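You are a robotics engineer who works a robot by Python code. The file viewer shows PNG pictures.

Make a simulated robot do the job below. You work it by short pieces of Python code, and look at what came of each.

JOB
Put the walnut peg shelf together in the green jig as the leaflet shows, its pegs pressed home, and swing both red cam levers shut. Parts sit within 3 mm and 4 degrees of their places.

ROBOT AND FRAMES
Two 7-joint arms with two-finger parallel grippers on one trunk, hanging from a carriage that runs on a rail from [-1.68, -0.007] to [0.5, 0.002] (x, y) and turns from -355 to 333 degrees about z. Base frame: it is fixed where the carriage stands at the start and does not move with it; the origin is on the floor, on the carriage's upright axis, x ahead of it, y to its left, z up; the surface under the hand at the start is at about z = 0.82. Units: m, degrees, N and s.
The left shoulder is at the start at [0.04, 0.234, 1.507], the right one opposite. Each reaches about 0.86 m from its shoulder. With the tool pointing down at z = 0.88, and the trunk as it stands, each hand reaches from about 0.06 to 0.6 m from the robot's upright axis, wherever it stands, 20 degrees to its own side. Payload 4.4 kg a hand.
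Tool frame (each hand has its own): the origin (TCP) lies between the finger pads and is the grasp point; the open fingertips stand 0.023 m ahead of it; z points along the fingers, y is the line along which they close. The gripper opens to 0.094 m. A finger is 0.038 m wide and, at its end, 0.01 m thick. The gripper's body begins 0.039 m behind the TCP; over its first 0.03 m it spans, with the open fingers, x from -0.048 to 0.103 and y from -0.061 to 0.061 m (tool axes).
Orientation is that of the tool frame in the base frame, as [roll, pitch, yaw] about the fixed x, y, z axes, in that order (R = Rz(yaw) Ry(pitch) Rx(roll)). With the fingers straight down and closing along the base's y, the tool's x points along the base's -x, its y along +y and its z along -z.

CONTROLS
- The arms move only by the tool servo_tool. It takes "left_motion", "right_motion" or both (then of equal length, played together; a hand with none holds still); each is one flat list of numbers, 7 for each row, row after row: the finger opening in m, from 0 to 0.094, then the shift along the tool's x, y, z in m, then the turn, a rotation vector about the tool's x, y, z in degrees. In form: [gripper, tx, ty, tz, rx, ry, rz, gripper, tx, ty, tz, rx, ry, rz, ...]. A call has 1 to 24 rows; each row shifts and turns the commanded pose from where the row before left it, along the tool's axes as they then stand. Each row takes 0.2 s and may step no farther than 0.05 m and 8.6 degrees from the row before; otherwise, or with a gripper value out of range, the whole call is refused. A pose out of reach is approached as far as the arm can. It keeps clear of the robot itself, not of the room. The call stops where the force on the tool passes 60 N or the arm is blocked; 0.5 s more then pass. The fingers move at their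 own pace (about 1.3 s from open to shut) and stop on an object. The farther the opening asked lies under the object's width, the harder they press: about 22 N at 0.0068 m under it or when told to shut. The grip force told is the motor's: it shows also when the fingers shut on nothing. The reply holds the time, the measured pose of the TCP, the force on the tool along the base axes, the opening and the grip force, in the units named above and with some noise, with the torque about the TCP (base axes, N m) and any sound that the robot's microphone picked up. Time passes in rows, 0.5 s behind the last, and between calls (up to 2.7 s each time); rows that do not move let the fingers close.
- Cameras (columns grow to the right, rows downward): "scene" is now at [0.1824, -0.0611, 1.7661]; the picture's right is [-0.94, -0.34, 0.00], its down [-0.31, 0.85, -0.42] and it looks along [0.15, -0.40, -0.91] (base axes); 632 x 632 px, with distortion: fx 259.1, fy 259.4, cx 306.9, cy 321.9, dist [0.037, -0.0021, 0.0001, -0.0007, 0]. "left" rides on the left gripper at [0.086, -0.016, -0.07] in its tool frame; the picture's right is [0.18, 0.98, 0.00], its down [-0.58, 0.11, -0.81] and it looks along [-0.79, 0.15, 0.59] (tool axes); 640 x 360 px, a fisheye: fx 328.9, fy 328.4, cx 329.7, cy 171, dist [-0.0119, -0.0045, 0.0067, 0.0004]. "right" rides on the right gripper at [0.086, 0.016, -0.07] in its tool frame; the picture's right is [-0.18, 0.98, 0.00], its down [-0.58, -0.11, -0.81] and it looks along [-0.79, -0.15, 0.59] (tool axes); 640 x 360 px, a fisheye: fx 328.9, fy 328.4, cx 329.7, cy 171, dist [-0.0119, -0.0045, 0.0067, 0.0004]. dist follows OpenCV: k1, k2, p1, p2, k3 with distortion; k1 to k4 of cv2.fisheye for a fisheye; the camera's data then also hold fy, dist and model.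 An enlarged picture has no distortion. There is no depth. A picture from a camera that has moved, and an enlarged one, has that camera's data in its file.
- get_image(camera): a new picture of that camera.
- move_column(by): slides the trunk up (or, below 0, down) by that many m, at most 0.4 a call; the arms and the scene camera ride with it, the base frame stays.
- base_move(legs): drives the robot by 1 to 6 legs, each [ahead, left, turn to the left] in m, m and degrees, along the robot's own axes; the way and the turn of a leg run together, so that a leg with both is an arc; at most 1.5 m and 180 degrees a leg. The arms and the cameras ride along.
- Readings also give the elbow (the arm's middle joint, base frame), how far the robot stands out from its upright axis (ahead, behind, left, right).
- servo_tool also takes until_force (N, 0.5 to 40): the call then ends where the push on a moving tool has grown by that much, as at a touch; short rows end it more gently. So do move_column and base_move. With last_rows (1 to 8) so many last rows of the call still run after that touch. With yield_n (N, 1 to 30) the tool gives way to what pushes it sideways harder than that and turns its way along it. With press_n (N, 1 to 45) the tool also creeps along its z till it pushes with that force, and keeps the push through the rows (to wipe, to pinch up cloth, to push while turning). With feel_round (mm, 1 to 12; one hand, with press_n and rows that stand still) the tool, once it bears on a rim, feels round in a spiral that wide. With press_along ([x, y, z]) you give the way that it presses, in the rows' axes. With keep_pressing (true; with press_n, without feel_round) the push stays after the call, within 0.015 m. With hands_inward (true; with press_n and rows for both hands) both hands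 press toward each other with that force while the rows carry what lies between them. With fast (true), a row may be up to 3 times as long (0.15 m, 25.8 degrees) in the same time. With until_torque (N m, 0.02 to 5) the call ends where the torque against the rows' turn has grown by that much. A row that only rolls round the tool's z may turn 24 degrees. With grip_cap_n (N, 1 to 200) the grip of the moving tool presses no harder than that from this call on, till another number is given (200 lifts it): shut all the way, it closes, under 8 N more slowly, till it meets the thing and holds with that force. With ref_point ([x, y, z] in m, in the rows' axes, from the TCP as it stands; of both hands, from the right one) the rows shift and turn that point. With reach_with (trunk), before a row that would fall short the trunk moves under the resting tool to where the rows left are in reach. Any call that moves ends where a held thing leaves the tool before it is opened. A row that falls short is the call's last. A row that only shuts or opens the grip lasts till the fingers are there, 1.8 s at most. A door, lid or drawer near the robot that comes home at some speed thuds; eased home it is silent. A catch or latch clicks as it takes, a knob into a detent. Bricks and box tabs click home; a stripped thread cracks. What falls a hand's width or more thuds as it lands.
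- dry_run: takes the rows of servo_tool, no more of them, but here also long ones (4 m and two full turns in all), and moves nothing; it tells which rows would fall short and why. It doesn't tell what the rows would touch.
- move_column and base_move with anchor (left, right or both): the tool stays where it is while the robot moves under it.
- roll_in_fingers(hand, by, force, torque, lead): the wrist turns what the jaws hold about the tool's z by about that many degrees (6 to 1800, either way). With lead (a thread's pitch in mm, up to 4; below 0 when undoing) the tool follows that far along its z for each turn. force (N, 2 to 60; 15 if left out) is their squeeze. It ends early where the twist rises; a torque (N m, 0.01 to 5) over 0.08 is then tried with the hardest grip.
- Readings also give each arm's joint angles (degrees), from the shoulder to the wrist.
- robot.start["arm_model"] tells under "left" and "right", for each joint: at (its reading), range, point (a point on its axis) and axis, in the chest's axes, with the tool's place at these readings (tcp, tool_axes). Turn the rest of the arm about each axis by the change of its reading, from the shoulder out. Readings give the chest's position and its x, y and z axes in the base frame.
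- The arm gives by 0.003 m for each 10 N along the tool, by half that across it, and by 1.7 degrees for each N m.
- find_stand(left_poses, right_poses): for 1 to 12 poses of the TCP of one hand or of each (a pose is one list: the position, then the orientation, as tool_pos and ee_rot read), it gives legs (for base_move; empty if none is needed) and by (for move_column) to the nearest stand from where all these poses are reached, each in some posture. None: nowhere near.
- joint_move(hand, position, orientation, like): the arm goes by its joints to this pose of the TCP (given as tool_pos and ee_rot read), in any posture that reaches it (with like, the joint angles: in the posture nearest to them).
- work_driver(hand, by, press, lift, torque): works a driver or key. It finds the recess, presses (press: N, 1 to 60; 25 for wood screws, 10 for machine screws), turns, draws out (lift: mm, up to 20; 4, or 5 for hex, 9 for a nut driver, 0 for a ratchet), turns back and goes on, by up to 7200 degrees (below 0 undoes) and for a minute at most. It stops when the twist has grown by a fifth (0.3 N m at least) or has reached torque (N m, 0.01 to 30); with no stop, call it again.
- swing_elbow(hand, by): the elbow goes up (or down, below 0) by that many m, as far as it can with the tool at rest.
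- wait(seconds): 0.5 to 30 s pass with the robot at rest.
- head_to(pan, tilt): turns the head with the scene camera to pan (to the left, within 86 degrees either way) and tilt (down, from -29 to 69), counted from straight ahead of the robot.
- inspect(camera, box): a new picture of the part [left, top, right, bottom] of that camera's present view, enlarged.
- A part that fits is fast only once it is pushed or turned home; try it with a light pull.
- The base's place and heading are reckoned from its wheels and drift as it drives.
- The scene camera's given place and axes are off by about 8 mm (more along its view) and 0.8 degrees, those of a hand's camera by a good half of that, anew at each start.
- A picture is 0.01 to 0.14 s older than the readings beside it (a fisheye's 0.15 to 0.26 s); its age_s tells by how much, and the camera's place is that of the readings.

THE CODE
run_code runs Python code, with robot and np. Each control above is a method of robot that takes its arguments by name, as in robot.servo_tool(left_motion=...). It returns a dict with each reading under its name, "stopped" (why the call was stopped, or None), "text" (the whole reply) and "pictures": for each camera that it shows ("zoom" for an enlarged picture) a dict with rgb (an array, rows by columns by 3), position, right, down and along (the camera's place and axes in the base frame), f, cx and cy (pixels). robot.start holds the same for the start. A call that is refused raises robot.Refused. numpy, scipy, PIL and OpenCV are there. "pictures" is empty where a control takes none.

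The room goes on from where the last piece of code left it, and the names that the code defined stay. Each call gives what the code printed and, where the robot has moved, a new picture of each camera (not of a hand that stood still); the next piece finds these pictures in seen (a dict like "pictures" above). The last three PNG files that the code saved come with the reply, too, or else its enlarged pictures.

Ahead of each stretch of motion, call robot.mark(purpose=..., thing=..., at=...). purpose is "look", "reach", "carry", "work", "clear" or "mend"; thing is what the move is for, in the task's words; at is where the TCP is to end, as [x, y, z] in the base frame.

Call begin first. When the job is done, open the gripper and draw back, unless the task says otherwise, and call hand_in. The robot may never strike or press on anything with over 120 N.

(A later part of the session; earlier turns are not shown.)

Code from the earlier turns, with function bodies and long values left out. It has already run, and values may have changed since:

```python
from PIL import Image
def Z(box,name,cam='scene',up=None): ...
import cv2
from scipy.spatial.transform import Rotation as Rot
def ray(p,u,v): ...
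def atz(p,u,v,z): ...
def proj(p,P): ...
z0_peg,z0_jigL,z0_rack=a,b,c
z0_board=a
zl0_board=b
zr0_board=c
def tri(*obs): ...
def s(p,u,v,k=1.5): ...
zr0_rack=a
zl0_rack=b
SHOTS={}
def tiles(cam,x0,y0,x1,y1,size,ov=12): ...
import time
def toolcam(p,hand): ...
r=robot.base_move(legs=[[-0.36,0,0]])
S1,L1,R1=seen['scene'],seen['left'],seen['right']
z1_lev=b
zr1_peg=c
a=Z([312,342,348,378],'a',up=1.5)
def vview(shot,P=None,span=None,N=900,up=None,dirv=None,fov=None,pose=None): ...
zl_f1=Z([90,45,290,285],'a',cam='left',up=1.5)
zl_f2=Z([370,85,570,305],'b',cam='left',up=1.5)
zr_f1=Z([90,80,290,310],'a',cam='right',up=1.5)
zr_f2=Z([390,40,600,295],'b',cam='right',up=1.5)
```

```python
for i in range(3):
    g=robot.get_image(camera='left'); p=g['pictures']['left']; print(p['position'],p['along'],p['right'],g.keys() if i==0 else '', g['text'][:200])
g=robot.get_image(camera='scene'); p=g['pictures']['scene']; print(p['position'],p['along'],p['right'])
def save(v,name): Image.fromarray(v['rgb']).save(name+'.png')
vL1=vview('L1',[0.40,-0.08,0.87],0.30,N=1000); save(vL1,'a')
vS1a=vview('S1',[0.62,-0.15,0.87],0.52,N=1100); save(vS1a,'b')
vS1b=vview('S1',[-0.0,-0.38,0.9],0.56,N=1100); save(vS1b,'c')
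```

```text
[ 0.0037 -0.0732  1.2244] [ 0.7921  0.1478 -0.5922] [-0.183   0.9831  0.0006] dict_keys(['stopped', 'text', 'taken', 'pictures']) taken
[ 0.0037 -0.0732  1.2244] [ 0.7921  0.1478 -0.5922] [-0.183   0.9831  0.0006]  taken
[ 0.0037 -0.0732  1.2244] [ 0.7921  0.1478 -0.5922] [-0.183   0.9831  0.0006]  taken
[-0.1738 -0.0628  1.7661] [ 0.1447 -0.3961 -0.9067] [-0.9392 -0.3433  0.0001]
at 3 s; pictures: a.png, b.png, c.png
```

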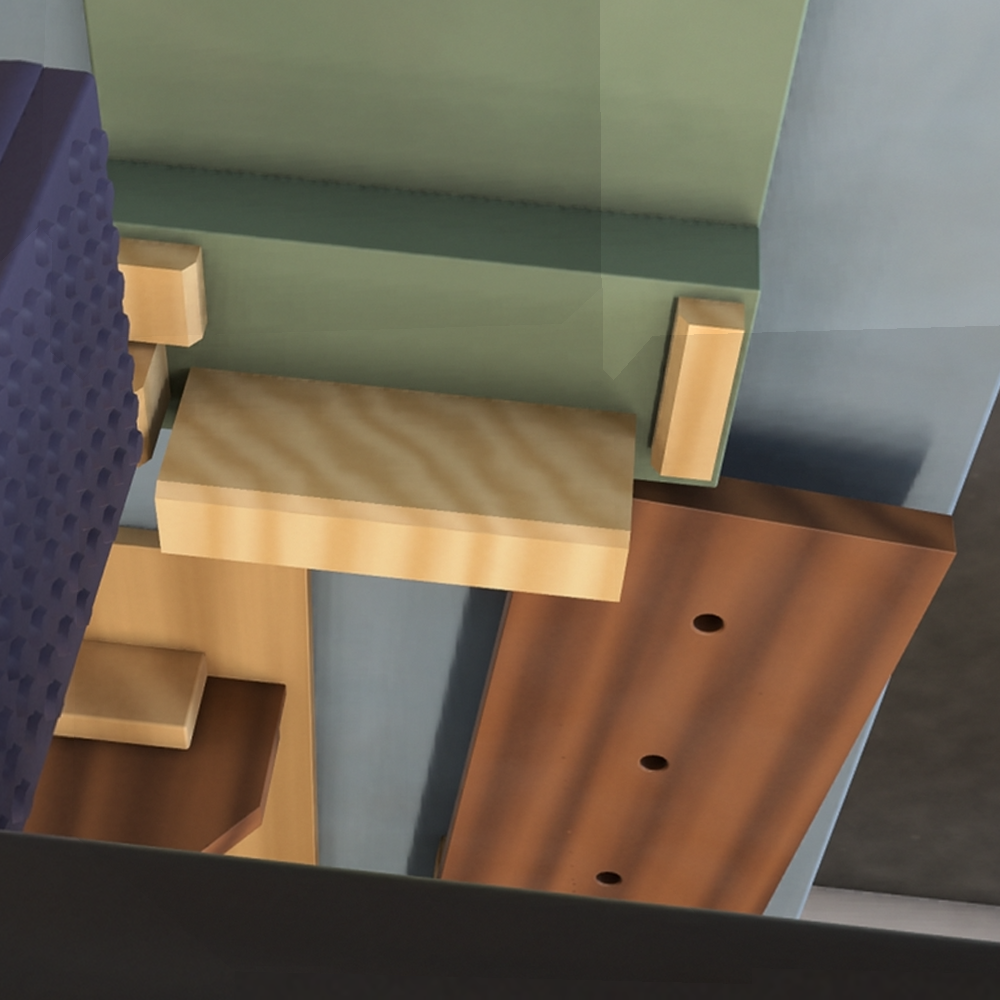

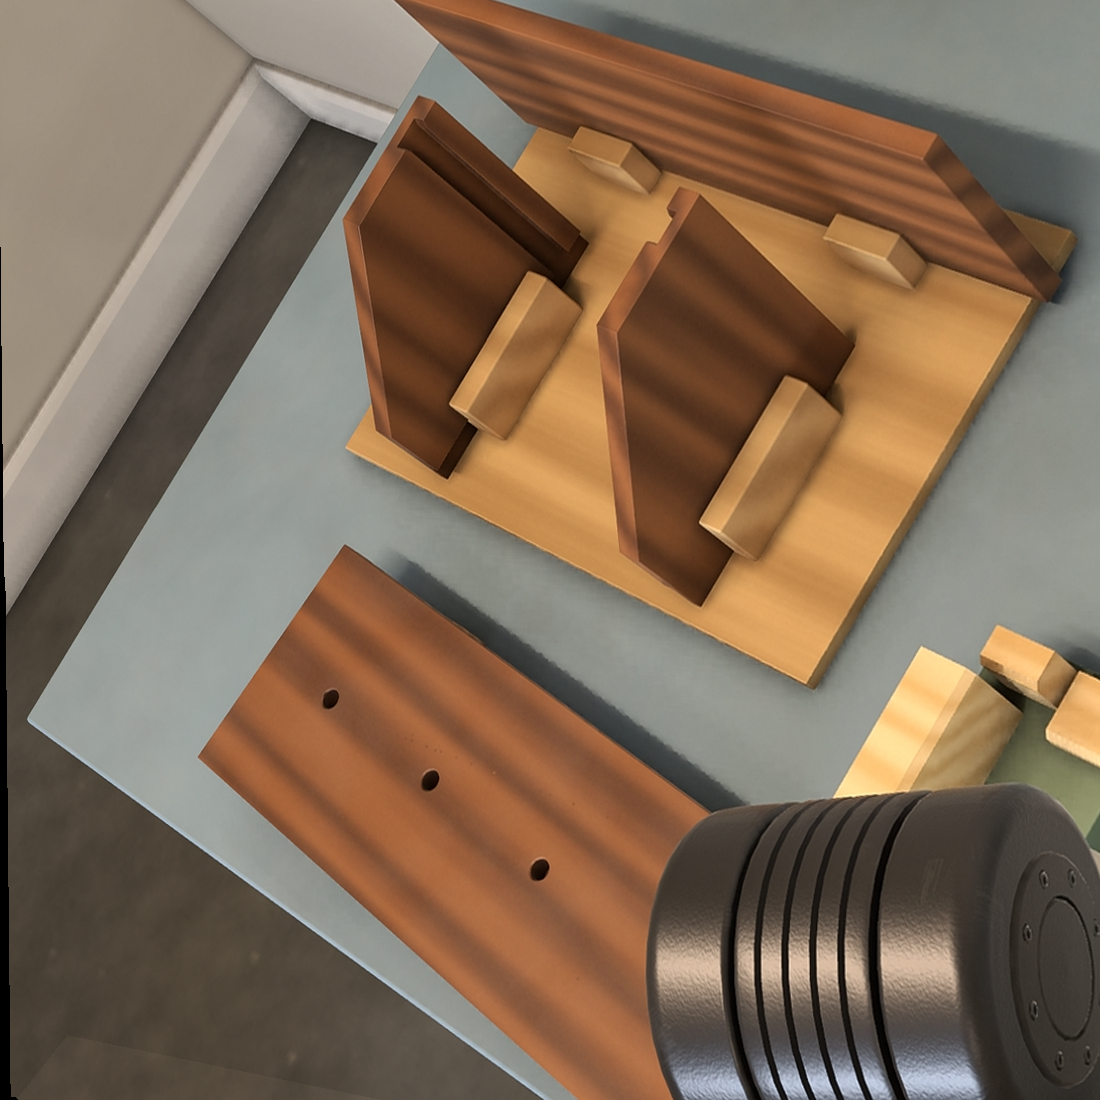

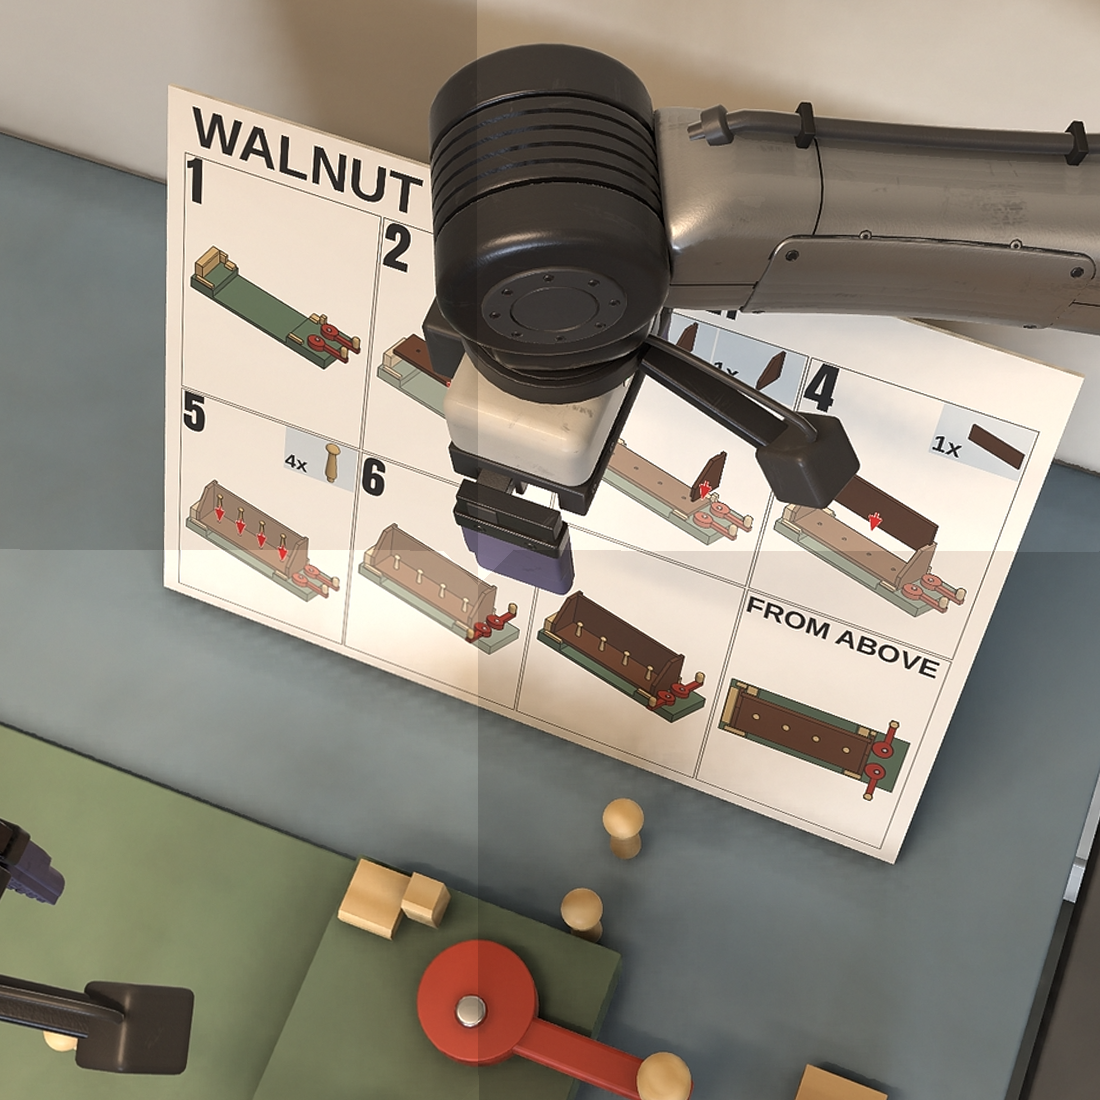

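```python
vS0b=vview('S0',[0.08,-0.25,0.87],0.56,N=1100); save(vS0b,'a')
vR1=vview('R1',[0.12,-0.27,0.87],0.50,N=1100); save(vR1,'b')
vL1b=vview('L1',[0.2,-0.36,0.87],0.30,N=800); save(vL1b,'c')
```

```text
at 3 s; pictures: a.png, b.png, c.png
```

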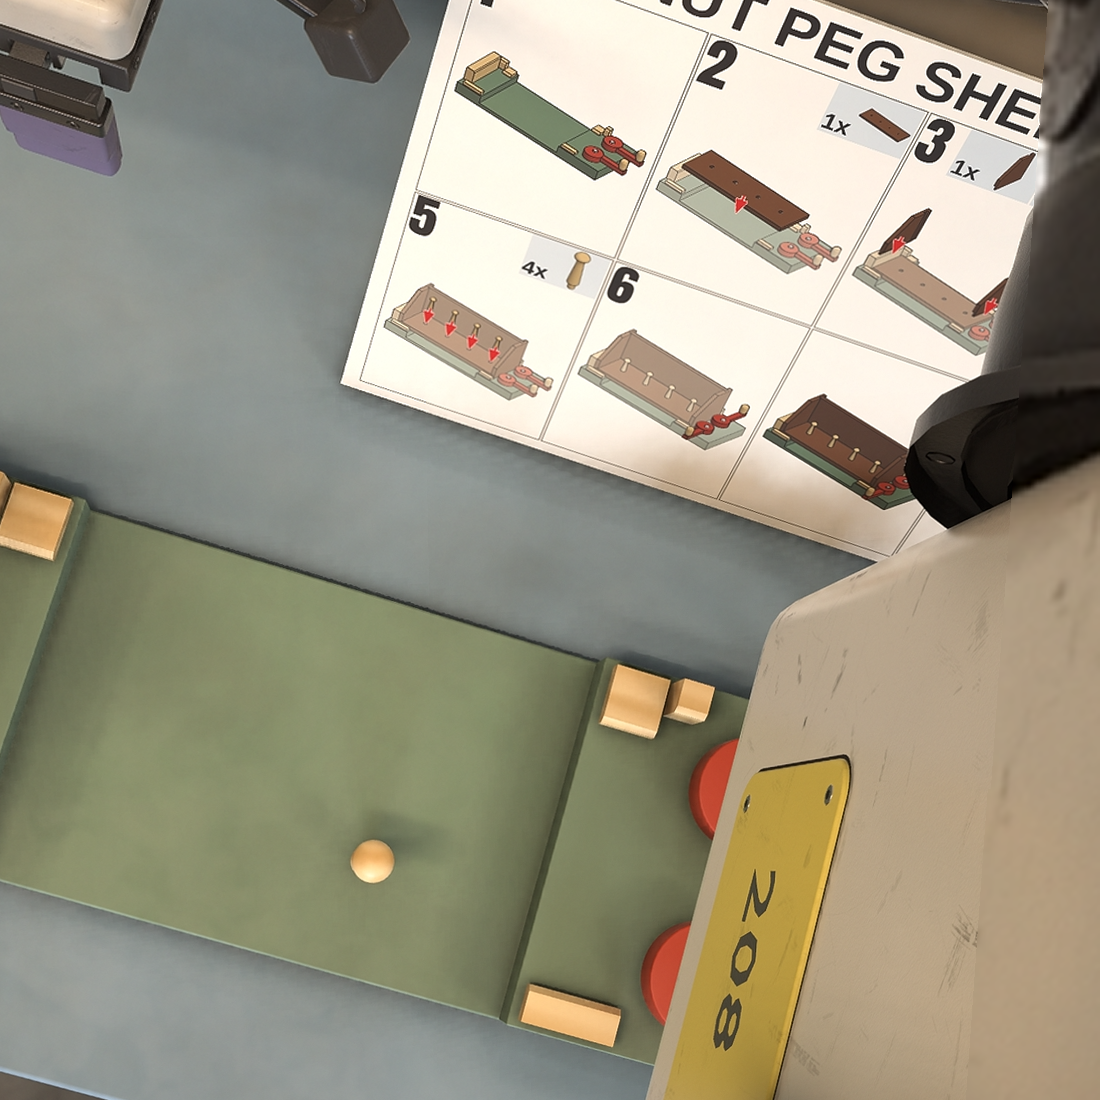

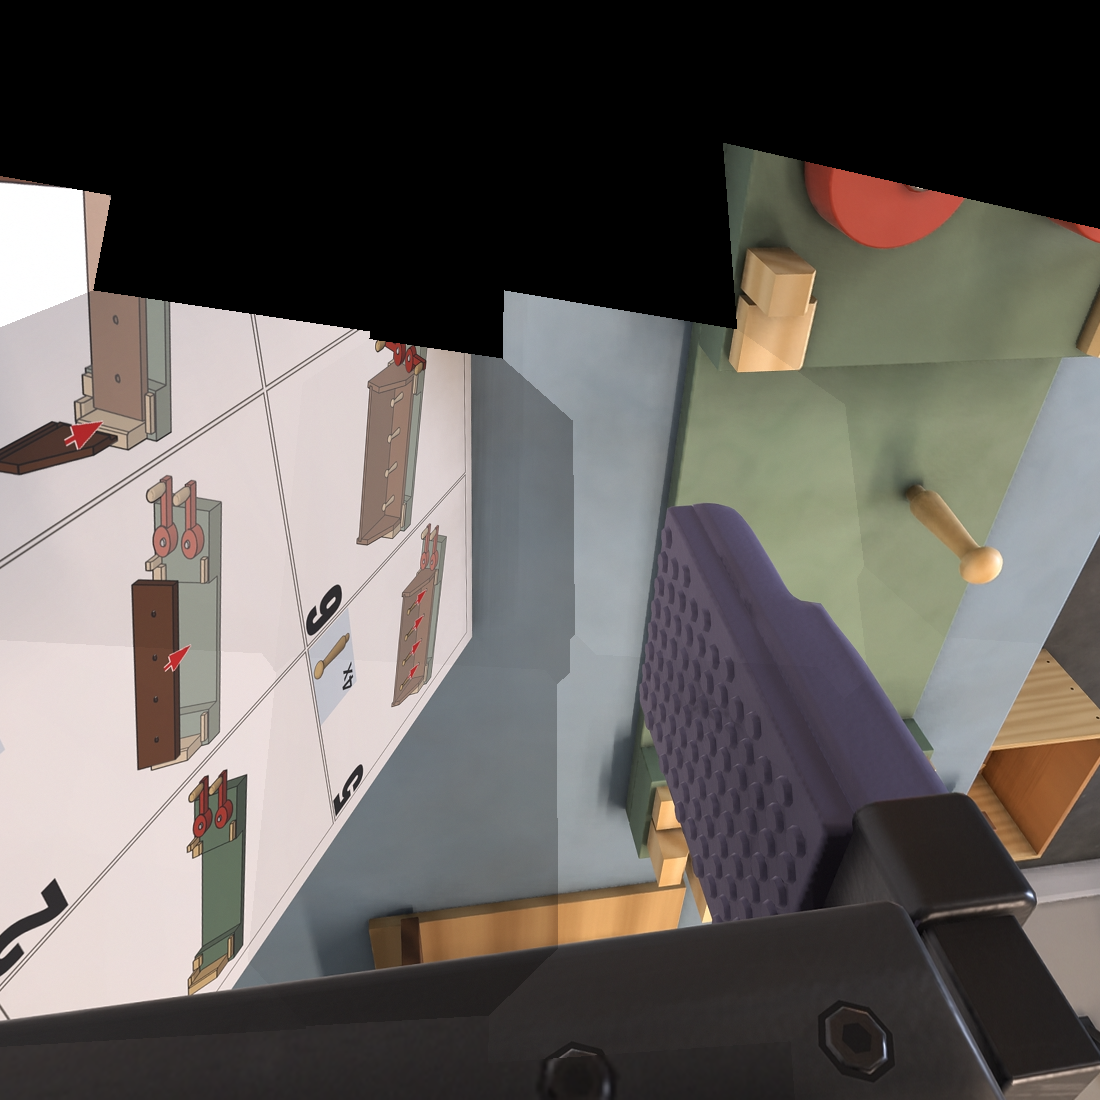

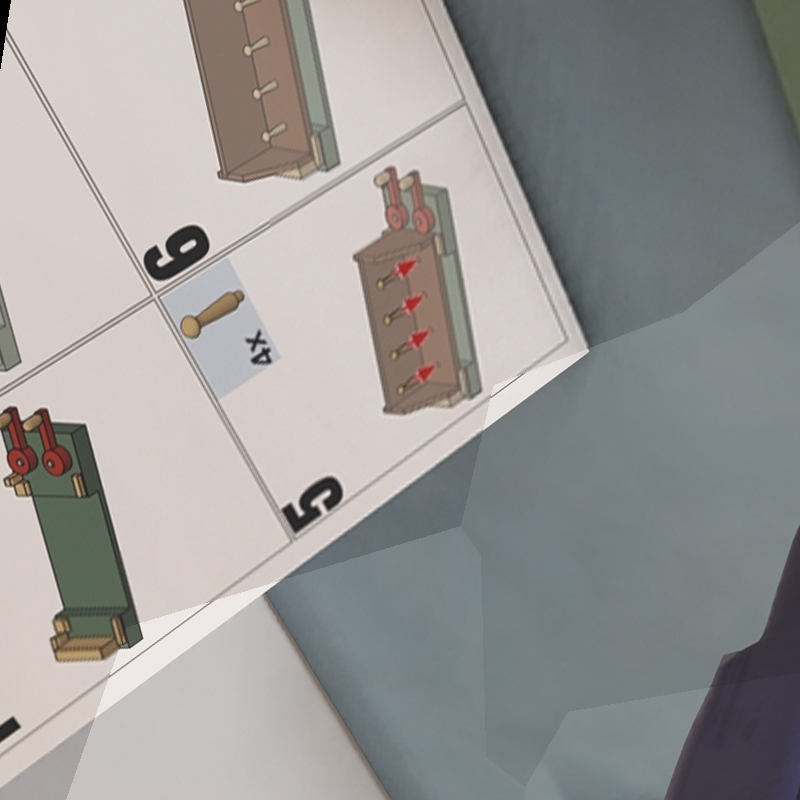

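```python
from scipy.optimize import least_squares
def Rn(p):
    M=np.stack([p['right'],p['down'],p['along']],1).astype(float); U,_,Vt=np.linalg.svd(M); return U@Vt
def camtool(hand):
    sg=1 if hand=='left' else -1
    q=dict(position=np.array([0.0862,-0.016*sg,-0.07]),right=np.array([0.183*sg,0.9831,0]),down=np.array([-0.5824,0.1084*sg,-0.8056]),along=np.array([-0.792,0.1475*sg,0.5924]))
    return Rn(q),q['position']
OBS=[]   # (shot,name,ray in cam frame,sigma rad)
def ob(shot,view,k,sig=1.5,**pts):
    full=SHOTS[shot]['full']
    for n,(u,v) in pts.items():
        o,d=ray(view,(u+.5)/k-.5,(v+.5)/k-.5)
        dc=Rn(full).T@d
        cosv=d@np.array(view['along'])
        OBS[:]=[x for x in OBS if not (x[0]==shot and x[1]==n)]
        OBS.append((shot,n,dc,max(sig/(view['f']*k)*cosv**1.5,0.00025)))
GOB=[]
def gob(hand,view,side,**pts):
    full=L1 if hand=='left' else R1
    for n,(u,v) in pts.items():
        o,d=ray(view,(u+.5)/1.5-.5,(v+.5)/1.5-.5)
        GOB.append((hand,n,side,Rn(full).T@d,0.0012 if n.startswith('sc') else (0.005 if n.startswith('tip') else 0.0025)))
gob('left',zl_f1,-1,sco=(476,702),sci=(763,723),body=(274,858),car=(169,741),step=(429,247),tipn=(619,137),tipf=(657,375))
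gob('left',zl_f2,1,sci=(262,651),sco=(501,669),body=(656,832),car=(681,738),step=(471,251),tipn=(311,100),tipf=(180,305))
gob('right',zr_f1,-1,sco=(384,703),sci=(646,686),body=(209,887),car=(201,769),step=(439,249),tipn=(611,90),tipf=(751,294))
gob('right',zr_f2,1,sci=(164,718),sco=(460,699),body=(683,870),car=(767,738),step=(468,242),tipn=(277,141),tipf=(234,366))
ob('S0',z0_board,1.5,h1=(534,479),h2=(261,330),bNF=(577,840),bNFl=(593,838))
ob('S0',z0_jigL,1.5,fTOF=(110,656),fTOR=(341,131),fBIF=(250,708),fBIR=(461,207),jLF=(104,782),jLFi=(397,903),rLo1=(152,788),rLo2=(377,880),jLR=(408,72),jLRi=(683,173),pL1=(437,78))
ob('S0',z0_rack,1.5,rkNF=(698,871),rkFF=(47,621),shNR=(867,339),shNF=(856,364),shNFb=(905,476),shFR=(148,96),shFF=(133,118),sNtr=(612,387),sNtf=(532,537),sNtf2=(505,527),sNtr2=(586,379),sNbr=(702,516),sNbf=(559,793),sFtr=(215,249),sFtr2=(238,256),sFtf=(122,388),sFtf2=(147,396),sFbf=(202,658),rkNR=(918,408))
ob('R0',zr0_board,1.5,h1=(539,392),h2=(369,600),h3=(251,743),bNF=(945,177),bNFl=(895,160),fTOF=(690,257),fTOR=(138,359),fBIF=(632,79))
ob('R0',zr0_rack,1.5,rkNF=(830,162),rkNFb=(822,147),shNR=(162,530),shNF=(205,526),shNFb=(190,245),sNtr=(401,724),sNtf=(643,699),sNbr=(349,409),sNtr2=(403,745),sNtf2=(634,722),rkNR=(90,283))
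ob('L0',zl0_board,1.5,h2=(505,232),h3=(423,482),h4=(360,667),bFR=(164,733),bFF=(486,792),rkFF=(59,777))
ob('L0',zl0_rack,1.5,rkNF=(880,217),rkNFb=(884,213),shNR=(92,176),shNF=(139,184),shNFb=(386,87),sNtr=(437,478),sNtf=(624,504),sNbr=(589,320),sNbf=(869,369),sNtf2=(632,529),rkFF=(900,685))
ob('L1',vL1,1,h1=(708,623),h2=(654,762),h3=(608,878),bNF=(955,553),bNFl=(953,516),fTOF=(620,601),fTOR=(161,553),fBIF=(635,413),fBIR=(190,368),jLF=(718,487),jLFi=(759,290),jLFib=(758,227),rLo1=(712,480),rLo2=(742,331),sNbf=(286,685))
ob('L1',vL1b,1,lfA=(588,351),lfx1=(155,295),lfb1=(465,103),lfl=(293,540),lfc=(567,339))
ob('S1',vS1a,1,h2=(540,869),h3=(430,780),h4=(330,698),bFR=(345,544),bFF=(198,756),rkNF=(809,685),rkFF=(346,446),shNR=(936,133),shNF=(923,158),shNFb=(1047,302),sNtr=(697,193),sNtr2=(679,187),sNtf=(616,332),sNtf2=(597,324),sNbr=(854,344),sNbf=(702,605),sFtr=(420,96),sFtr2=(435,101),sFtf=(343,218),sFtf2=(358,225),sFbf=(447,478),fTOR=(921,646),fBIR=(1021,711),pL1=(997,625),rkNR=(1075,232),tabFF=(27,719))
ob('S1',vS1b,1,lfA=(164,586),lfx1=(359,456),lfb1=(342,644),lfl=(182,388),lfc=(179,583),lfb2=(515,709),lfb3=(696,777),lfTL=(169,86),bR1=(360,858),pR1=(443,882))
ob('S0',vS0b,1,lfA=(341,383),lfx1=(616,259),lfb1=(541,440),lfl=(415,191),lfc=(361,381),lfb2=(719,498),lfb3=(892,555),lfx2=(812,326),P1h=(372,861),bR1=(615,664),pR1=(714,686),jRFi=(507,1024),tabFF=(0,0))
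OBS[:]=[x for x in OBS if not (x[0]=='S0' and x[1]=='tabFF')]
ob('R1',vR1,1,lfA=(472,639),lfx1=(305,651),lfb1=(465,474),lfx2=(264,389),P1h=(981,564),bR1=(737,372),jLFi=(932,750),jLFib=(915,718),rkNR=(369,927),shNFb=(419,916),pL1=(658,886))
CAMS=['scene','left','right']
GN=['sco','sci','body','car','step']
G0=np.array([0.03,0.037,-0.045, 0.03,0.022,-0.045, 0.03,0.045,-0.055, 0.02,0.06,-0.05, 0.018,0.06,0.0])
CAL=dict(m={c:np.zeros(6) for c in CAMS},stand={},noise={},pts={})
def rv(x): return Rot.from_rotvec(x).as_matrix()
def shotpose(shot,m=None,st=None,nz=None):
    sh=SHOTS[shot]; p=sh['full']
    if 'Rn' not in sh: sh['Rn']=Rn(p)
    R_=sh['Rn']; t=np.array(sh.get('pos',p['position']))
    m=CAL['m'][sh['cam']] if m is None else m
    st=CAL['stand'].get(sh['stand'],CAL['stand'].get(max(CAL['stand'],default=0),np.zeros(3))) if st is None else st
    nz=CAL['noise'].get(shot,np.zeros(6)) if nz is None else nz
    t=t+R_@m[:3]+nz[:3]; R_=rv(nz[3:])@R_@rv(m[3:])
    c=np.array([*STANDS[sh['stand']],0]); Q=rv([0,0,st[2]])
    return Q@R_, Q@(t-c)+c+np.array([st[0],st[1],0])
STANDS={0:(0,0),1:(-0.356,-0.0017)}
def perp(d,X):
    X=X/np.linalg.norm(X); a=np.cross(d,[0,1,0.]); a/=np.linalg.norm(a); b=np.cross(d,a); return np.array([X@a,X@b])
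def solve(extra=None,verbose=True):
    from collections import Counter
    cnt=Counter(o[1] for o in OBS); names=[n for n in cnt if cnt[n]>1]
    obs=[o for o in OBS if o[1] in names]; shots=sorted({o[0] for o in obs}); stands=sorted({SHOTS[s_]['stand'] for s_ in shots}-{0})
    ni=np.array([names.index(o[1]) for o in obs]); si=np.array([shots.index(o[0]) for o in obs]); DC=np.array([o[2] for o in obs]); SG=np.array([o[3] for o in obs])
    A1=np.cross(DC,[0,1,0.]); A1/=np.linalg.norm(A1,axis=1)[:,None]; A2=np.cross(DC,A1)
    def unpack(x):
        m={c:x[6*i:6*i+6] for i,c in enumerate(CAMS)}; k=18
        g=x[k:k+15].reshape(5,3); k+=15; tp=x[k:k+3]; k+=3
        st={0:np.zeros(3)}
        for s_ in stands: st[s_]=x[k:k+3]; k+=3
        nz={}
        for s_ in shots: nz[s_]=x[k:k+6]; k+=6
        return m,g,tp,st,nz
    def res(x,full=False):
        m,g,tp,st,nz=unpack(x); out=[]
        PS=[shotpose(s_,m[SHOTS[s_]['cam']],st[SHOTS[s_]['stand']],nz[s_]) for s_ in shots]
        RR=np.array([p[0] for p in PS])[si]; TT=np.array([p[1] for p in PS])[si]
        D=np.einsum('nij,nj->ni',RR,DC); M=np.eye(3)-D[:,:,None]*D[:,None,:]
        w=np.ones(len(obs))
        for it in range(2):
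            A=np.zeros((len(names),3,3)); b=np.zeros((len(names),3))
            np.add.at(A,ni,M*w[:,None,None]); np.add.at(b,ni,np.einsum('nij,nj->ni',M,TT)*w[:,None])
            X=np.linalg.solve(A,b[...,None])[...,0]
            dist=np.linalg.norm(X[ni]-TT,axis=1); w=1e-6/(dist*SG)**2
        V=np.einsum('nji,nj->ni',RR,X[ni]-TT)/dist[:,None]
        e=np.stack([(V*A1).sum(1),(V*A2).sum(1)],1)/SG[:,None]; out.append(e.ravel())
        ge=[]
        for hand,n,side,d,sg in GOB:
            Rc,tc=CT[hand]; mm=m[hand]
            P=g[GN.index(n)].copy() if n in GN else np.array([tp[0]*(1 if n=='tipn' else -1),tp[1],tp[2]])
            P[1]*=side
            ge.append(perp(d,rv(mm[3:]).T@(Rc.T@(P-tc)-mm[:3]))/sg)
        out+=ge
        out.append((tp-np.array([0.018,0.0473,0.0228]))/np.array([0.001,0.0004,0.0005]))
        for c in CAMS: out.append(m[c]/(np.array([.006,.006,.01,.01,.01,.01]) if c=='scene' else np.array([.004,.004,.006,.006,.006,.006])))
        prev=0
        for s_ in stands: out.append((st[s_]-st[prev])/np.array([.004,.001,.002])); prev=s_
        for s_ in shots: out.append(nz[s_]/(np.array([.0002]*3+[.0001]*3) if SHOTS[s_]['cam']=='scene' else np.array([.0007]*3+[.0008]*3)))
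        pts=dict(zip(names,X))
        if extra: out.append(extra(pts))
        if full: return pts,e,ge
        return np.concatenate(out)
    x0=np.concatenate([CAL['m'][c] for c in CAMS]+[CAL.get('g',G0).ravel(),[0.018,0.0473,0.0228]]+[CAL['stand'].get(s_,np.zeros(3)) for s_ in stands]+[CAL['noise'].get(s_,np.zeros(6)) for s_ in shots])
    sol=least_squares(res,x0,x_scale=0.001,loss='soft_l1',f_scale=1.5,diff_step=None,max_nfev=30)
    m,g,tp,st,nz=unpack(sol.x); pts,e,ge=res(sol.x,True)
    CAL.update(m=m,g=g,tp=tp,stand=st,noise=nz,pts=pts)
    if verbose:
        sd=np.sqrt(np.diag(np.linalg.inv(sol.jac.T@sol.jac)))
        for i,c in enumerate(CAMS): print(c,m[c][:3]*1e3,np.degrees(m[c][3:]),'sd',sd[6*i:6*i+3]*1e3,np.degrees(sd[6*i+3:6*i+6]))
        print('stands',st,'tp',tp); print('rms',np.sqrt((e**2).mean()),np.sqrt((np.array(ge)**2).mean()))
        print('outl',[(o[0],o[1],np.round(ee,1)) for o,ee in zip(obs,e) if np.abs(ee).max()>2.5])
    return pts
CT={h:camtool(h) for h in ('left','right')}
def extra(p):
    o=[]
    for grp in (['h1','h2','h3','h4','bNF','bFR','bFF'],['rkNF','rkFF','rkNR'],['fBIF','fBIR','jLF','jLFi'],['fTOF','fTOR'],['lfc','lfb1','lfb2','lfb3']):
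        z=np.array([p[n][2] for n in grp if n in p]); o+=list((z-z.mean())/0.001)
    return np.array(o)
t=time.time(); pts=solve(extra); print(time.time()-t)
print(CAL['g']); print({k:np.round(v*1e3,1) for k,v in CAL['noise'].items()})
for n in sorted(pts): print(n,pts[n])
```

```text
scene [-1.9572  4.7596 10.3969] [-0.0078 -0.5118 -0.0569] sd [1.2916 1.8128 2.339 ] [0.1101 0.0747 0.0803]
left [ 0.4516  2.9289 -4.9738] [ 0.5759  0.1895 -0.0416] sd [0.3323 0.5727 1.2701] [0.1011 0.1008 0.058 ]
right [-1.3054  1.909   4.703 ] [-0.1213 -0.1178 -0.0077] sd [0.2979 0.5679 1.1882] [0.1149 0.0907 0.0572]
stands {0: array([0., 0., 0.]), 1: array([ 0.0019, -0.0003,  0.    ])} tp [0.0184 0.0473 0.0228]
rms 0.5291968602543013 0.313092460722158
outl [('S1', 'lfx1', array([-0.7,  3.6]))]
2.5906264781951904
[[ 0.0261  0.0389 -0.0476]
 [ 0.0262  0.0213 -0.0476]
 [ 0.0255  0.0465 -0.0576]
 [ 0.0184  0.0591 -0.0486]
 [ 0.0184  0.0598  0.0014]]
{'L0': array([ 0.4,  0.2, -0.1, -0.1,  0.3,  0.3]), 'L1': array([-0.2, -0.2,  0.6, -0.1, -0.2, -0.2]), 'R0': array([ 0. , -0.4, -0.1, -0.1,  0.1, -0.1]), 'R1': array([-0.2,  0.3, -0.3,  0.1, -0. , -0. ]), 'S0': array([-0.,  0., -0.,  0.,  0., -0.]), 'S1': array([ 0., -0.,  0., -0., -0.,  0.])}
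P1h [ 0.1323 -0.0722  0.8958]
bFF [0.7636 0.0311 0.8626]
bFR [ 0.753  -0.0982  0.8624]
bNF [0.407  0.0614 0.863 ]
bNFl [0.4073 0.0619 0.8473]
bR1 [ 0.0424 -0.1989  0.8695]
fBIF [ 0.3665 -0.0425  0.8602]
fBIR [ 0.3673 -0.1735  0.86  ]
fTOF [ 0.3925 -0.0422  0.9087]
fTOR [ 0.3931 -0.1737  0.9089]
h1 [ 0.4553 -0.0073  0.862 ]
h2 [ 0.5389 -0.0144  0.8618]
h3 [ 0.622  -0.0216  0.8619]
h4 [ 0.7054 -0.0291  0.8621]
jLF [ 0.3931 -0.0145  0.8596]
jLFi [ 0.3146 -0.0153  0.8593]
jLFib [ 0.3129 -0.0156  0.8344]
lfA [ 0.2159 -0.3055  0.8263]
lfb1 [ 0.1076 -0.3077  0.8318]
lfb2 [ 0.0068 -0.3067  0.8326]
lfb3 [-0.0939 -0.3068  0.8288]
lfc [ 0.2063 -0.3086  0.8314]
lfl [ 0.2061 -0.3742  0.944 ]
lfx1 [ 0.1067 -0.3728  0.9443]
lfx2 [ 0.0062 -0.3724  0.9438]
pL1 [ 0.3805 -0.1974  0.8887]
pR1 [-0.0044 -0.1999  0.8893]
rLo1 [ 0.3791 -0.0181  0.8704]
rLo2 [ 0.3193 -0.0189  0.8714]
rkFF [ 0.828  -0.1454  0.8268]
rkNF [ 0.4899 -0.147   0.8267]
rkNFb [ 0.4906 -0.1465  0.8182]
rkNR [ 0.491  -0.3856  0.826 ]
sFbf [ 0.7491 -0.1549  0.8281]
sFtf [ 0.7568 -0.2287  0.9716]
sFtf2 [ 0.7449 -0.2289  0.9716]
sFtr [ 0.7574 -0.2988  0.9699]
sFtr2 [ 0.7463 -0.2992  0.9699]
sNbf [ 0.5633 -0.1561  0.8279]
sNbr [ 0.5642 -0.2988  0.8278]
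sNtf [ 0.5632 -0.2285  0.9736]
sNtf2 [ 0.5757 -0.2289  0.9735]
sNtr [ 0.5657 -0.2993  0.9721]
sNtr2 [ 0.5773 -0.2988  0.9725]
shNF [ 0.4816 -0.3499  0.9565]
shNFb [ 0.4815 -0.3494  0.8284]
shNR [ 0.4816 -0.3619  0.9567]
at 3 s; pictures: none, as the robot has not moved
```

```python
def cray(shot,view,u,v,k=1):
    o,d=ray(view,(u+.5)/k-.5,(v+.5)/k-.5); R_,t=shotpose(shot); return t,R_@(SHOTS[shot]['Rn'].T@d)
def cz(shot,view,u,v,z,k=1,ax=2):
    o,d=cray(shot,view,u,v,k); return o+d*(z-o[ax])/d[ax]
def cproj(shot,view,P,k=1):
    R_,t=shotpose(shot); P=np.atleast_2d(P); Q=(P-t)@R_@SHOTS[shot]['Rn'].T+np.array(view['position']); return (proj(view,Q)+.5)*k-.5
def ctri(*obs):
    A=np.zeros((3,3)); b=np.zeros(3); rs=[]
    for o_ in obs:
        o,d=cray(*o_); M=np.eye(3)-np.outer(d,d); A+=M; b+=M@o; rs.append((o,d))
    X=np.linalg.solve(A,b); return X,np.array([np.linalg.norm(np.cross(X-o,d)) for o,d in rs])
def cview(shot,P,span,N=900,up=None):
    R_,t=shotpose(shot); Q=(np.array(P)-t)@R_@SHOTS[shot]['Rn'].T+np.array(SHOTS[shot]['full']['position']); return vview(shot,Q,span,N,up)
for n,(u,v,z) in dict(P3=(490,127,0.881),P2=(447,221,0.881),P4=(842,546,0.881),H1=(705,450,0.835),H2=(671,562,0.835),H3=(635,679,0.835),H4=(597,802,0.835),piv1=(331,331,0.885),piv2=(259,516,0.885),kn1=(533,403,0.91),kn2=(465,599,0.91),tabE=(742,940,0.819),tabF=(370,945,0.819),jRR=(487,269,0.86),jRF=(337,688,0.86)).items():
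    print(n,cz('S1',z1_lev,u,v,z,1.5))
print('floor corner',cz('S1',vS1a,310,118,0),cz('S1',vS1a,375,141,0),'tabFF',cz('S1',vS1a,27,719,0.819),cz('S1',vS1a,439,44,0.819))
print('P1 base',cz('R1',zr1_peg,281,452,0.834,1.5))
# arm model
AM=robot.start['arm_model']
def fk(hand,q):
    a=AM[hand]; P=np.array(a['point']+[a['tcp']]); A=np.array(a['axis']); T=np.array(a['tool_axes']).T
    for i in range(7):
        Q=rv(A[i]/np.linalg.norm(A[i])*np.radians(q[i]-a['at'][i])); P[i+1:]=(P[i+1:]-P[i])@Q.T+P[i]; A[i+1:]=A[i+1:]@Q.T; T=Q@T
    return P,T
RD=np.diag([-1.,1,-1])
def Rz(a): return rv([0,0,np.radians(a)])
def Rx(a): return rv([np.radians(a),0,0])
def Ry(a): return rv([0,np.radians(a),0])
def eul(e): return Rot.from_euler('xyz',e,degrees=True).as_matrix()
def toeul(R_): return Rot.from_matrix(R_).as_euler('xyz',degrees=True)
CUR={'left':dict(p=np.array([0.0896,-0.0571,1.1552]),R=Rz(-0.02)@RD,g=0.094),'right':dict(p=np.array([-0.0255,-0.3460,1.1082]),R=RD.copy(),g=0.094)}
def plan(hand,wps,v=0.04,w=7.5,n=None,round_=0.03,start=None,ease=True):
    """wps: list of (pos,R,grip); returns poses per row along a path with rounded corners"""
    c=start or CUR[hand]; W=[(np.array(c['p']),c['R'],c['g'])]
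    for p,R_,g in wps: W.append((np.array(p,float) if p is not None else W[-1][0],R_ if R_ is not None else W[-1][1],g if g is not None else W[-1][2]))
    T=[0.]
    for a,b in zip(W,W[1:]): T.append(T[-1]+max(np.linalg.norm(b[0]-a[0])/v,np.degrees(Rot.from_matrix(a[1].T@b[1]).magnitude())/w,1e-3))
    from scipy.spatial.transform import Slerp
    sl=Slerp(T,Rot.from_matrix([x[1] for x in W])); PP=np.array([x[0] for x in W]); GG=[x[2] for x in W]
    lin=lambda t: np.array([np.interp(t,T,PP[:,i]) for i in range(3)])
    def pos(t):
        for i in range(1,len(T)-1):
            h=min(round_/v,(T[i]-T[i-1])/2,(T[i+1]-T[i])/2)
            if abs(t-T[i])<h:
                u=(t-T[i]+h)/(2*h); return (1-u)**2*lin(T[i]-h)+2*u*(1-u)*PP[i]+u*u*lin(T[i]+h)
        return lin(t)
    n=n or int(np.ceil(T[-1]+(1.3 if ease else 0)))
    sp=np.ones(n)
    if ease and n>=3:
        sp[0]=0.5; sp[-1]=0.4
        if n>=5: sp[-2]=0.8
    ts=np.minimum(np.cumsum(sp)/sp.sum()*T[-1],T[-1])
    return [(pos(t),sl(t).as_matrix(),float(np.interp(t,T,GG))) for t in ts]
def rows(hand,poses,start=None):
    c=start or CUR[hand]; p,R_=c['p'],c['R']; out=[]
    for q,Q,g in poses:
        out+=[round(float(g),5)]+[round(float(x),6) for x in R_.T@(q-p)]+[round(float(x),4) for x in np.degrees(Rot.from_matrix(R_.T@Q).as_rotvec())]; p,R_=q,Q
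    return out
STAND=1
def w2b(P):
    st=CAL['stand'].get(STAND,CAL['stand'][max(CAL['stand'])]); c=np.array([*STANDS[STAND],0]); return rv([0,0,-st[2]])@(np.array(P,float)-c-np.array([st[0],st[1],0]))+c
def b2w(P):
    st=CAL['stand'].get(STAND,CAL['stand'][max(CAL['stand'])]); c=np.array([*STANDS[STAND],0]); return rv([0,0,st[2]])@(np.array(P,float)-c)+c+np.array([st[0],st[1],0])
P1=pts['P1h']
RS=Rz(-4.9)@Rx(-90)@RD
pl=plan('left',[([-0.14,0.13,1.0],Rz(-3)@Rx(-70)@RD,0.06),([-0.16,0.13,0.95],RS,0.05)])
pr=plan('right',[([0.03,-0.24,1.10],None,None),(w2b(P1+[0,0,0.10]),None,0.06),(w2b(P1+[0,0,0.05]),None,0.05)],n=len(pl))
print(len(pl))
d=robot.dry_run(left_motion=rows('left',pl),right_motion=rows('right',pr)); print(d)
```

```text
P3 [-0.0723 -0.2614  0.881 ]
P2 [-0.0693 -0.2138  0.881 ]
P4 [-0.2773 -0.1441  0.881 ]
H1 [-0.2127 -0.1658  0.835 ]
H2 [-0.2131 -0.1154  0.835 ]
H3 [-0.2134 -0.0652  0.835 ]
H4 [-0.2135 -0.0148  0.835 ]
piv1 [-0.039 -0.15   0.885]
piv2 [-0.0398 -0.0686  0.885 ]
kn1 [-0.1349 -0.1499  0.91  ]
kn2 [-0.1352 -0.0687  0.91  ]
tabE [-0.2887  0.0131  0.819 ]
tabF [-0.142   0.0696  0.819 ]
jRR [-0.0923 -0.2033  0.86  ]
jRF [-0.0946 -0.0178  0.86  ]
floor corner [ 2.0432 -0.5244  0.    ] [ 1.9281 -0.5265  0.    ] tabFF [0.9439 0.0736 0.819 ] [ 0.9454 -0.3769  0.819 ]
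P1 base [ 0.1318 -0.0723  0.834 ]
14
{'stopped': None, 'text': 'every row is in reach', 'every row is in reach': '', 'pictures': {}}
at 3 s; pictures: scene
```

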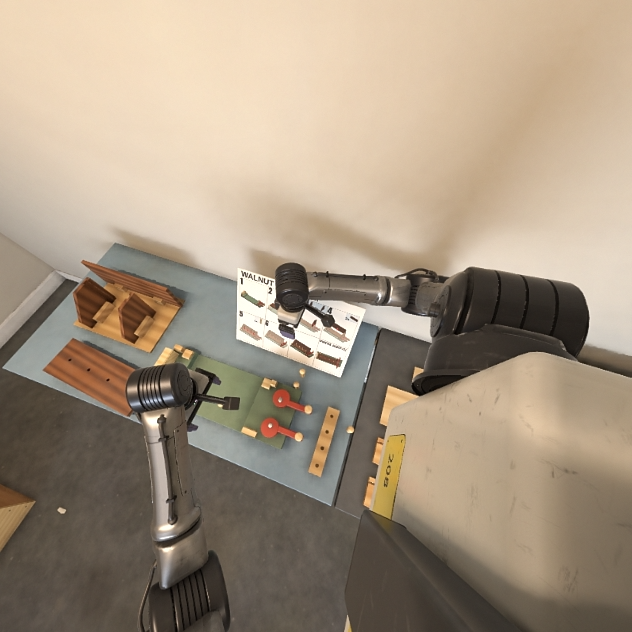

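```python
LOG=[]
LAST=r
def show(r,hands=('left','right')):
    print('t',r['time'],'stopped',r['stopped'],'out',r['stands out'],'chest',r['chest position'],{k:v for k,v in r.items() if k not in robot.start and k!='text'})
    for h in hands: print(' ',h,r[h+'_tool_pos'],r[h+'_ee_rot'],'F',r[h+'_force'],'T',r[h+'_ft_torque'],'w',r[h+'_width'],r[h+'_finger_force'],'q',r[h+'_joint angles'],'el',r[h+'_elbow'],'| cmd',CUR[h]['p'])
def mv(left=None,right=None,quiet=False,**kw):
    global LAST
    a={}; P={'left':left,'right':right}; n=max(len(x) for x in P.values() if x)
    for h,x in P.items():
        if x:
            x=list(x)+[x[-1]]*(n-len(x)); P[h]=x; a[h+'_motion']=rows(h,x)
    r=robot.servo_tool(**a,**kw); LOG.append((LAST,P,{k:v for k,v in r.items() if k!='pictures'})); LAST=r
    for h,x in P.items():
        if x:
            if r['stopped'] or 'press_n' in kw or 'yield_n' in kw: CUR[h]=dict(p=np.array(r[h+'_tool_pos']),R=eul(r[h+'_ee_rot']),g=x[-1][2])
            else: CUR[h]=dict(p=np.array(x[-1][0]),R=x[-1][1],g=x[-1][2])
    if not quiet: show(r,[h for h in P if P[h]])
    return r
def shot(name,cam,box=None,size=None):
    p=robot.get_image(camera=cam)['pictures'][cam]
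    size=size or (105 if cam=='scene' else 140)
    sh=dict(cam=cam,full=p,tiles=tiles(cam,*box,size) if box else [],stand=STAND,read={k:v for k,v in LAST.items() if k not in('pictures',)})
    if cam!='scene':
        alt=np.array(LAST[cam+'_tool_pos'])+eul(LAST[cam+'_ee_rot'])@CT[cam][1]
        sh['pos']=(alt+np.array(p['position']))/2; sh['dpos']=alt-np.array(p['position'])
    SHOTS[name]=sh; return sh
def look(name,P,span,file=None,N=900,up=None,k=1):
    """fresh enlarged picture(s) round a world point, added to the shot, and a virtual view of it"""
    sh=SHOTS[name]; p=sh['full']; R_,t=shotpose(name); d=np.array(P)-t; d/=np.linalg.norm(d)
    a=np.cross(d,R_[:,1]); a/=np.linalg.norm(a); b=np.cross(d,a)
    uv=cproj(name,p,[np.array(P)+span*0.55*(i*a+j*b) for i in(-1,1) for j in(-1,1)])
    H,W=p['rgb'].shape[:2]; lo=np.clip(uv.min(0),0,[W-20,H-20]); hi=np.clip(uv.max(0),lo+20,[W,H])
    for i in range(k):
        for j in range(k):
            st=(hi-lo)/k; l=np.maximum(lo+st*[i,j]-(4 if k>1 else 0),0); h=np.minimum(lo+st*[i+1,j+1]+(4 if k>1 else 0),[W,H])
            z=robot.inspect(camera=sh['cam'],box=[int(l[0]),int(l[1]),int(h[0]),int(h[1])])['pictures']['zoom']; z['prio']=z['f']/1000; sh['tiles'].append(z)
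    v=cview(name,P,span,N,up)
    if file: save(v,file)
    return v
RS=Rz(-4.9)@Rx(-90)@RD
pl=plan('left',[([-0.10,0.11,1.02],Rz(-3)@Rx(-62)@RD,0.07),([-0.166,0.13,0.88],RS,0.05)])
pr=plan('right',[([0.03,-0.25,1.10],None,None),(w2b(P1+[0,0,0.12]),None,0.06),(w2b(P1+[0,0,0.055]),None,0.05)],n=len(pl))
print(len(pl),min(np.linalg.norm(a[0]-b[0]) for a,b in zip(pl,pr)))
d=robot.dry_run(left_motion=rows('left',pl),right_motion=rows('right',pr)); print(d['text'])
if d['text']=='every row is in reach':
    robot.mark(purpose='reach',thing='peg standing in the green jig',at=list(map(float,w2b(P1+[0,0,0.005]))))
    r=mv(pl,pr)
```

```text
14 0.2616069451290176
every row is in reach
t 6.0 stopped None out [0.54, 0.094, 0.422, 0.332] chest [-0.3563, -0.0016, 1.507] {"left joints allow a turn about the tool's z of": [120.0, -240.0], "right joints allow a turn about the tool's z of": [120.0, -230.0]}
  left [-0.1665, 0.131, 0.881] [-90.2, -0.1, 175.1] F [0.8, -0.5, -0.3] T [-0.04, 0.03, -0.03] w 0.049 0.0 q [-7.0, 19.8, -31.7, 55.2, 121.2, -80.6, -50.5] el [-0.3314, 0.3446, 1.1454] | cmd [-0.166  0.13   0.88 ]
  right [0.1283, -0.0731, 0.9515] [-179.9, -0.1, 179.8] F [-0.1, 0.0, 1.2] T [-0.01, -0.03, -0.01] w 0.0518 0.1 q [25.3, 5.7, -42.9, 67.7, 21.1, -83.9, 36.5] el [-0.1379, -0.2502, 1.1772] | cmd [ 0.1305 -0.072   0.9508]
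at 6 s; pictures: scene, right, left
```

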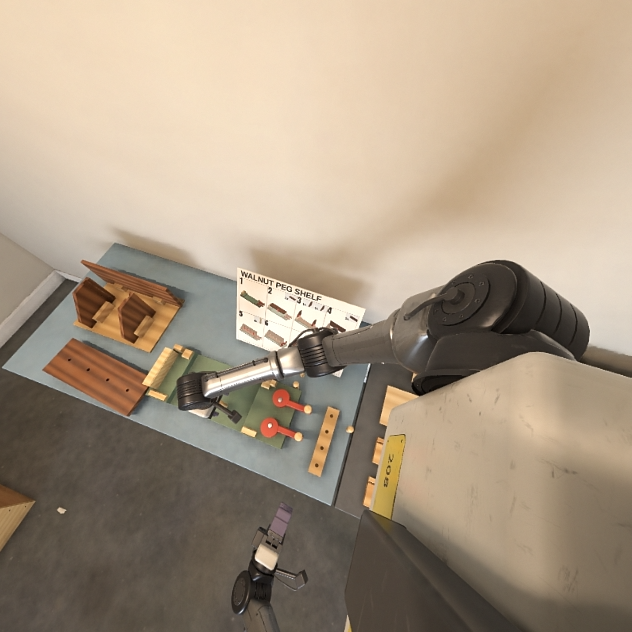

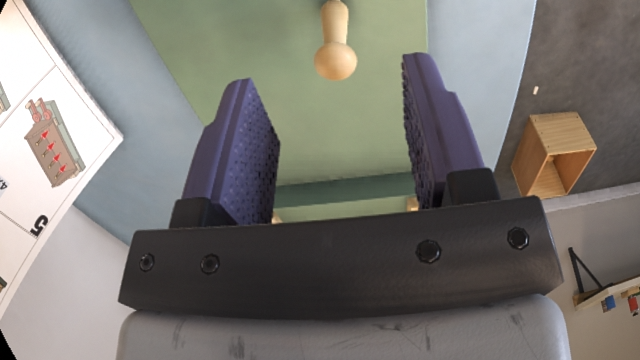

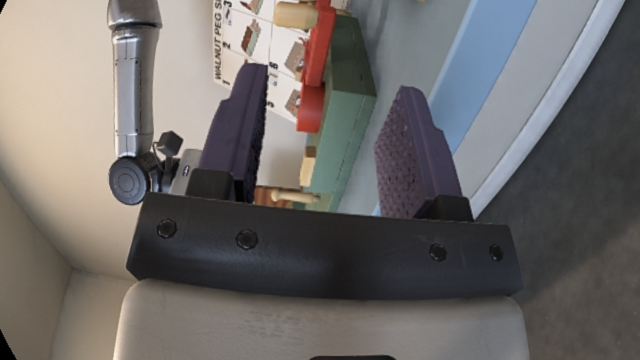

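```python
shot('S2','scene',(30,250,370,610)); shot('R2','right',(0,0,640,230),160); shot('L2','left',(90,0,560,220),120)
print(SHOTS['R2']['dpos'],SHOTS['L2']['dpos'])
vR2=look('R2',P1+[0,0,-0.02],0.11,'a')
vL2=look('L2',[0.0,-0.06,0.86],0.24,'b',N=1100,up=[0,0,1],k=2)
vS2=look('S2',[0.42,-0.08,0.87],0.30,'c',N=1000)
print(cproj('R2',vR2,[P1,P1+[0,0,-0.0618]]))
```

```text
[ 0.0002 -0.0016 -0.0002] [-0.0009  0.0008  0.0014]
[[450.8709 541.7614]
 [447.3845 307.1203]]
at 6 s; pictures: a.png, b.png, c.png
```

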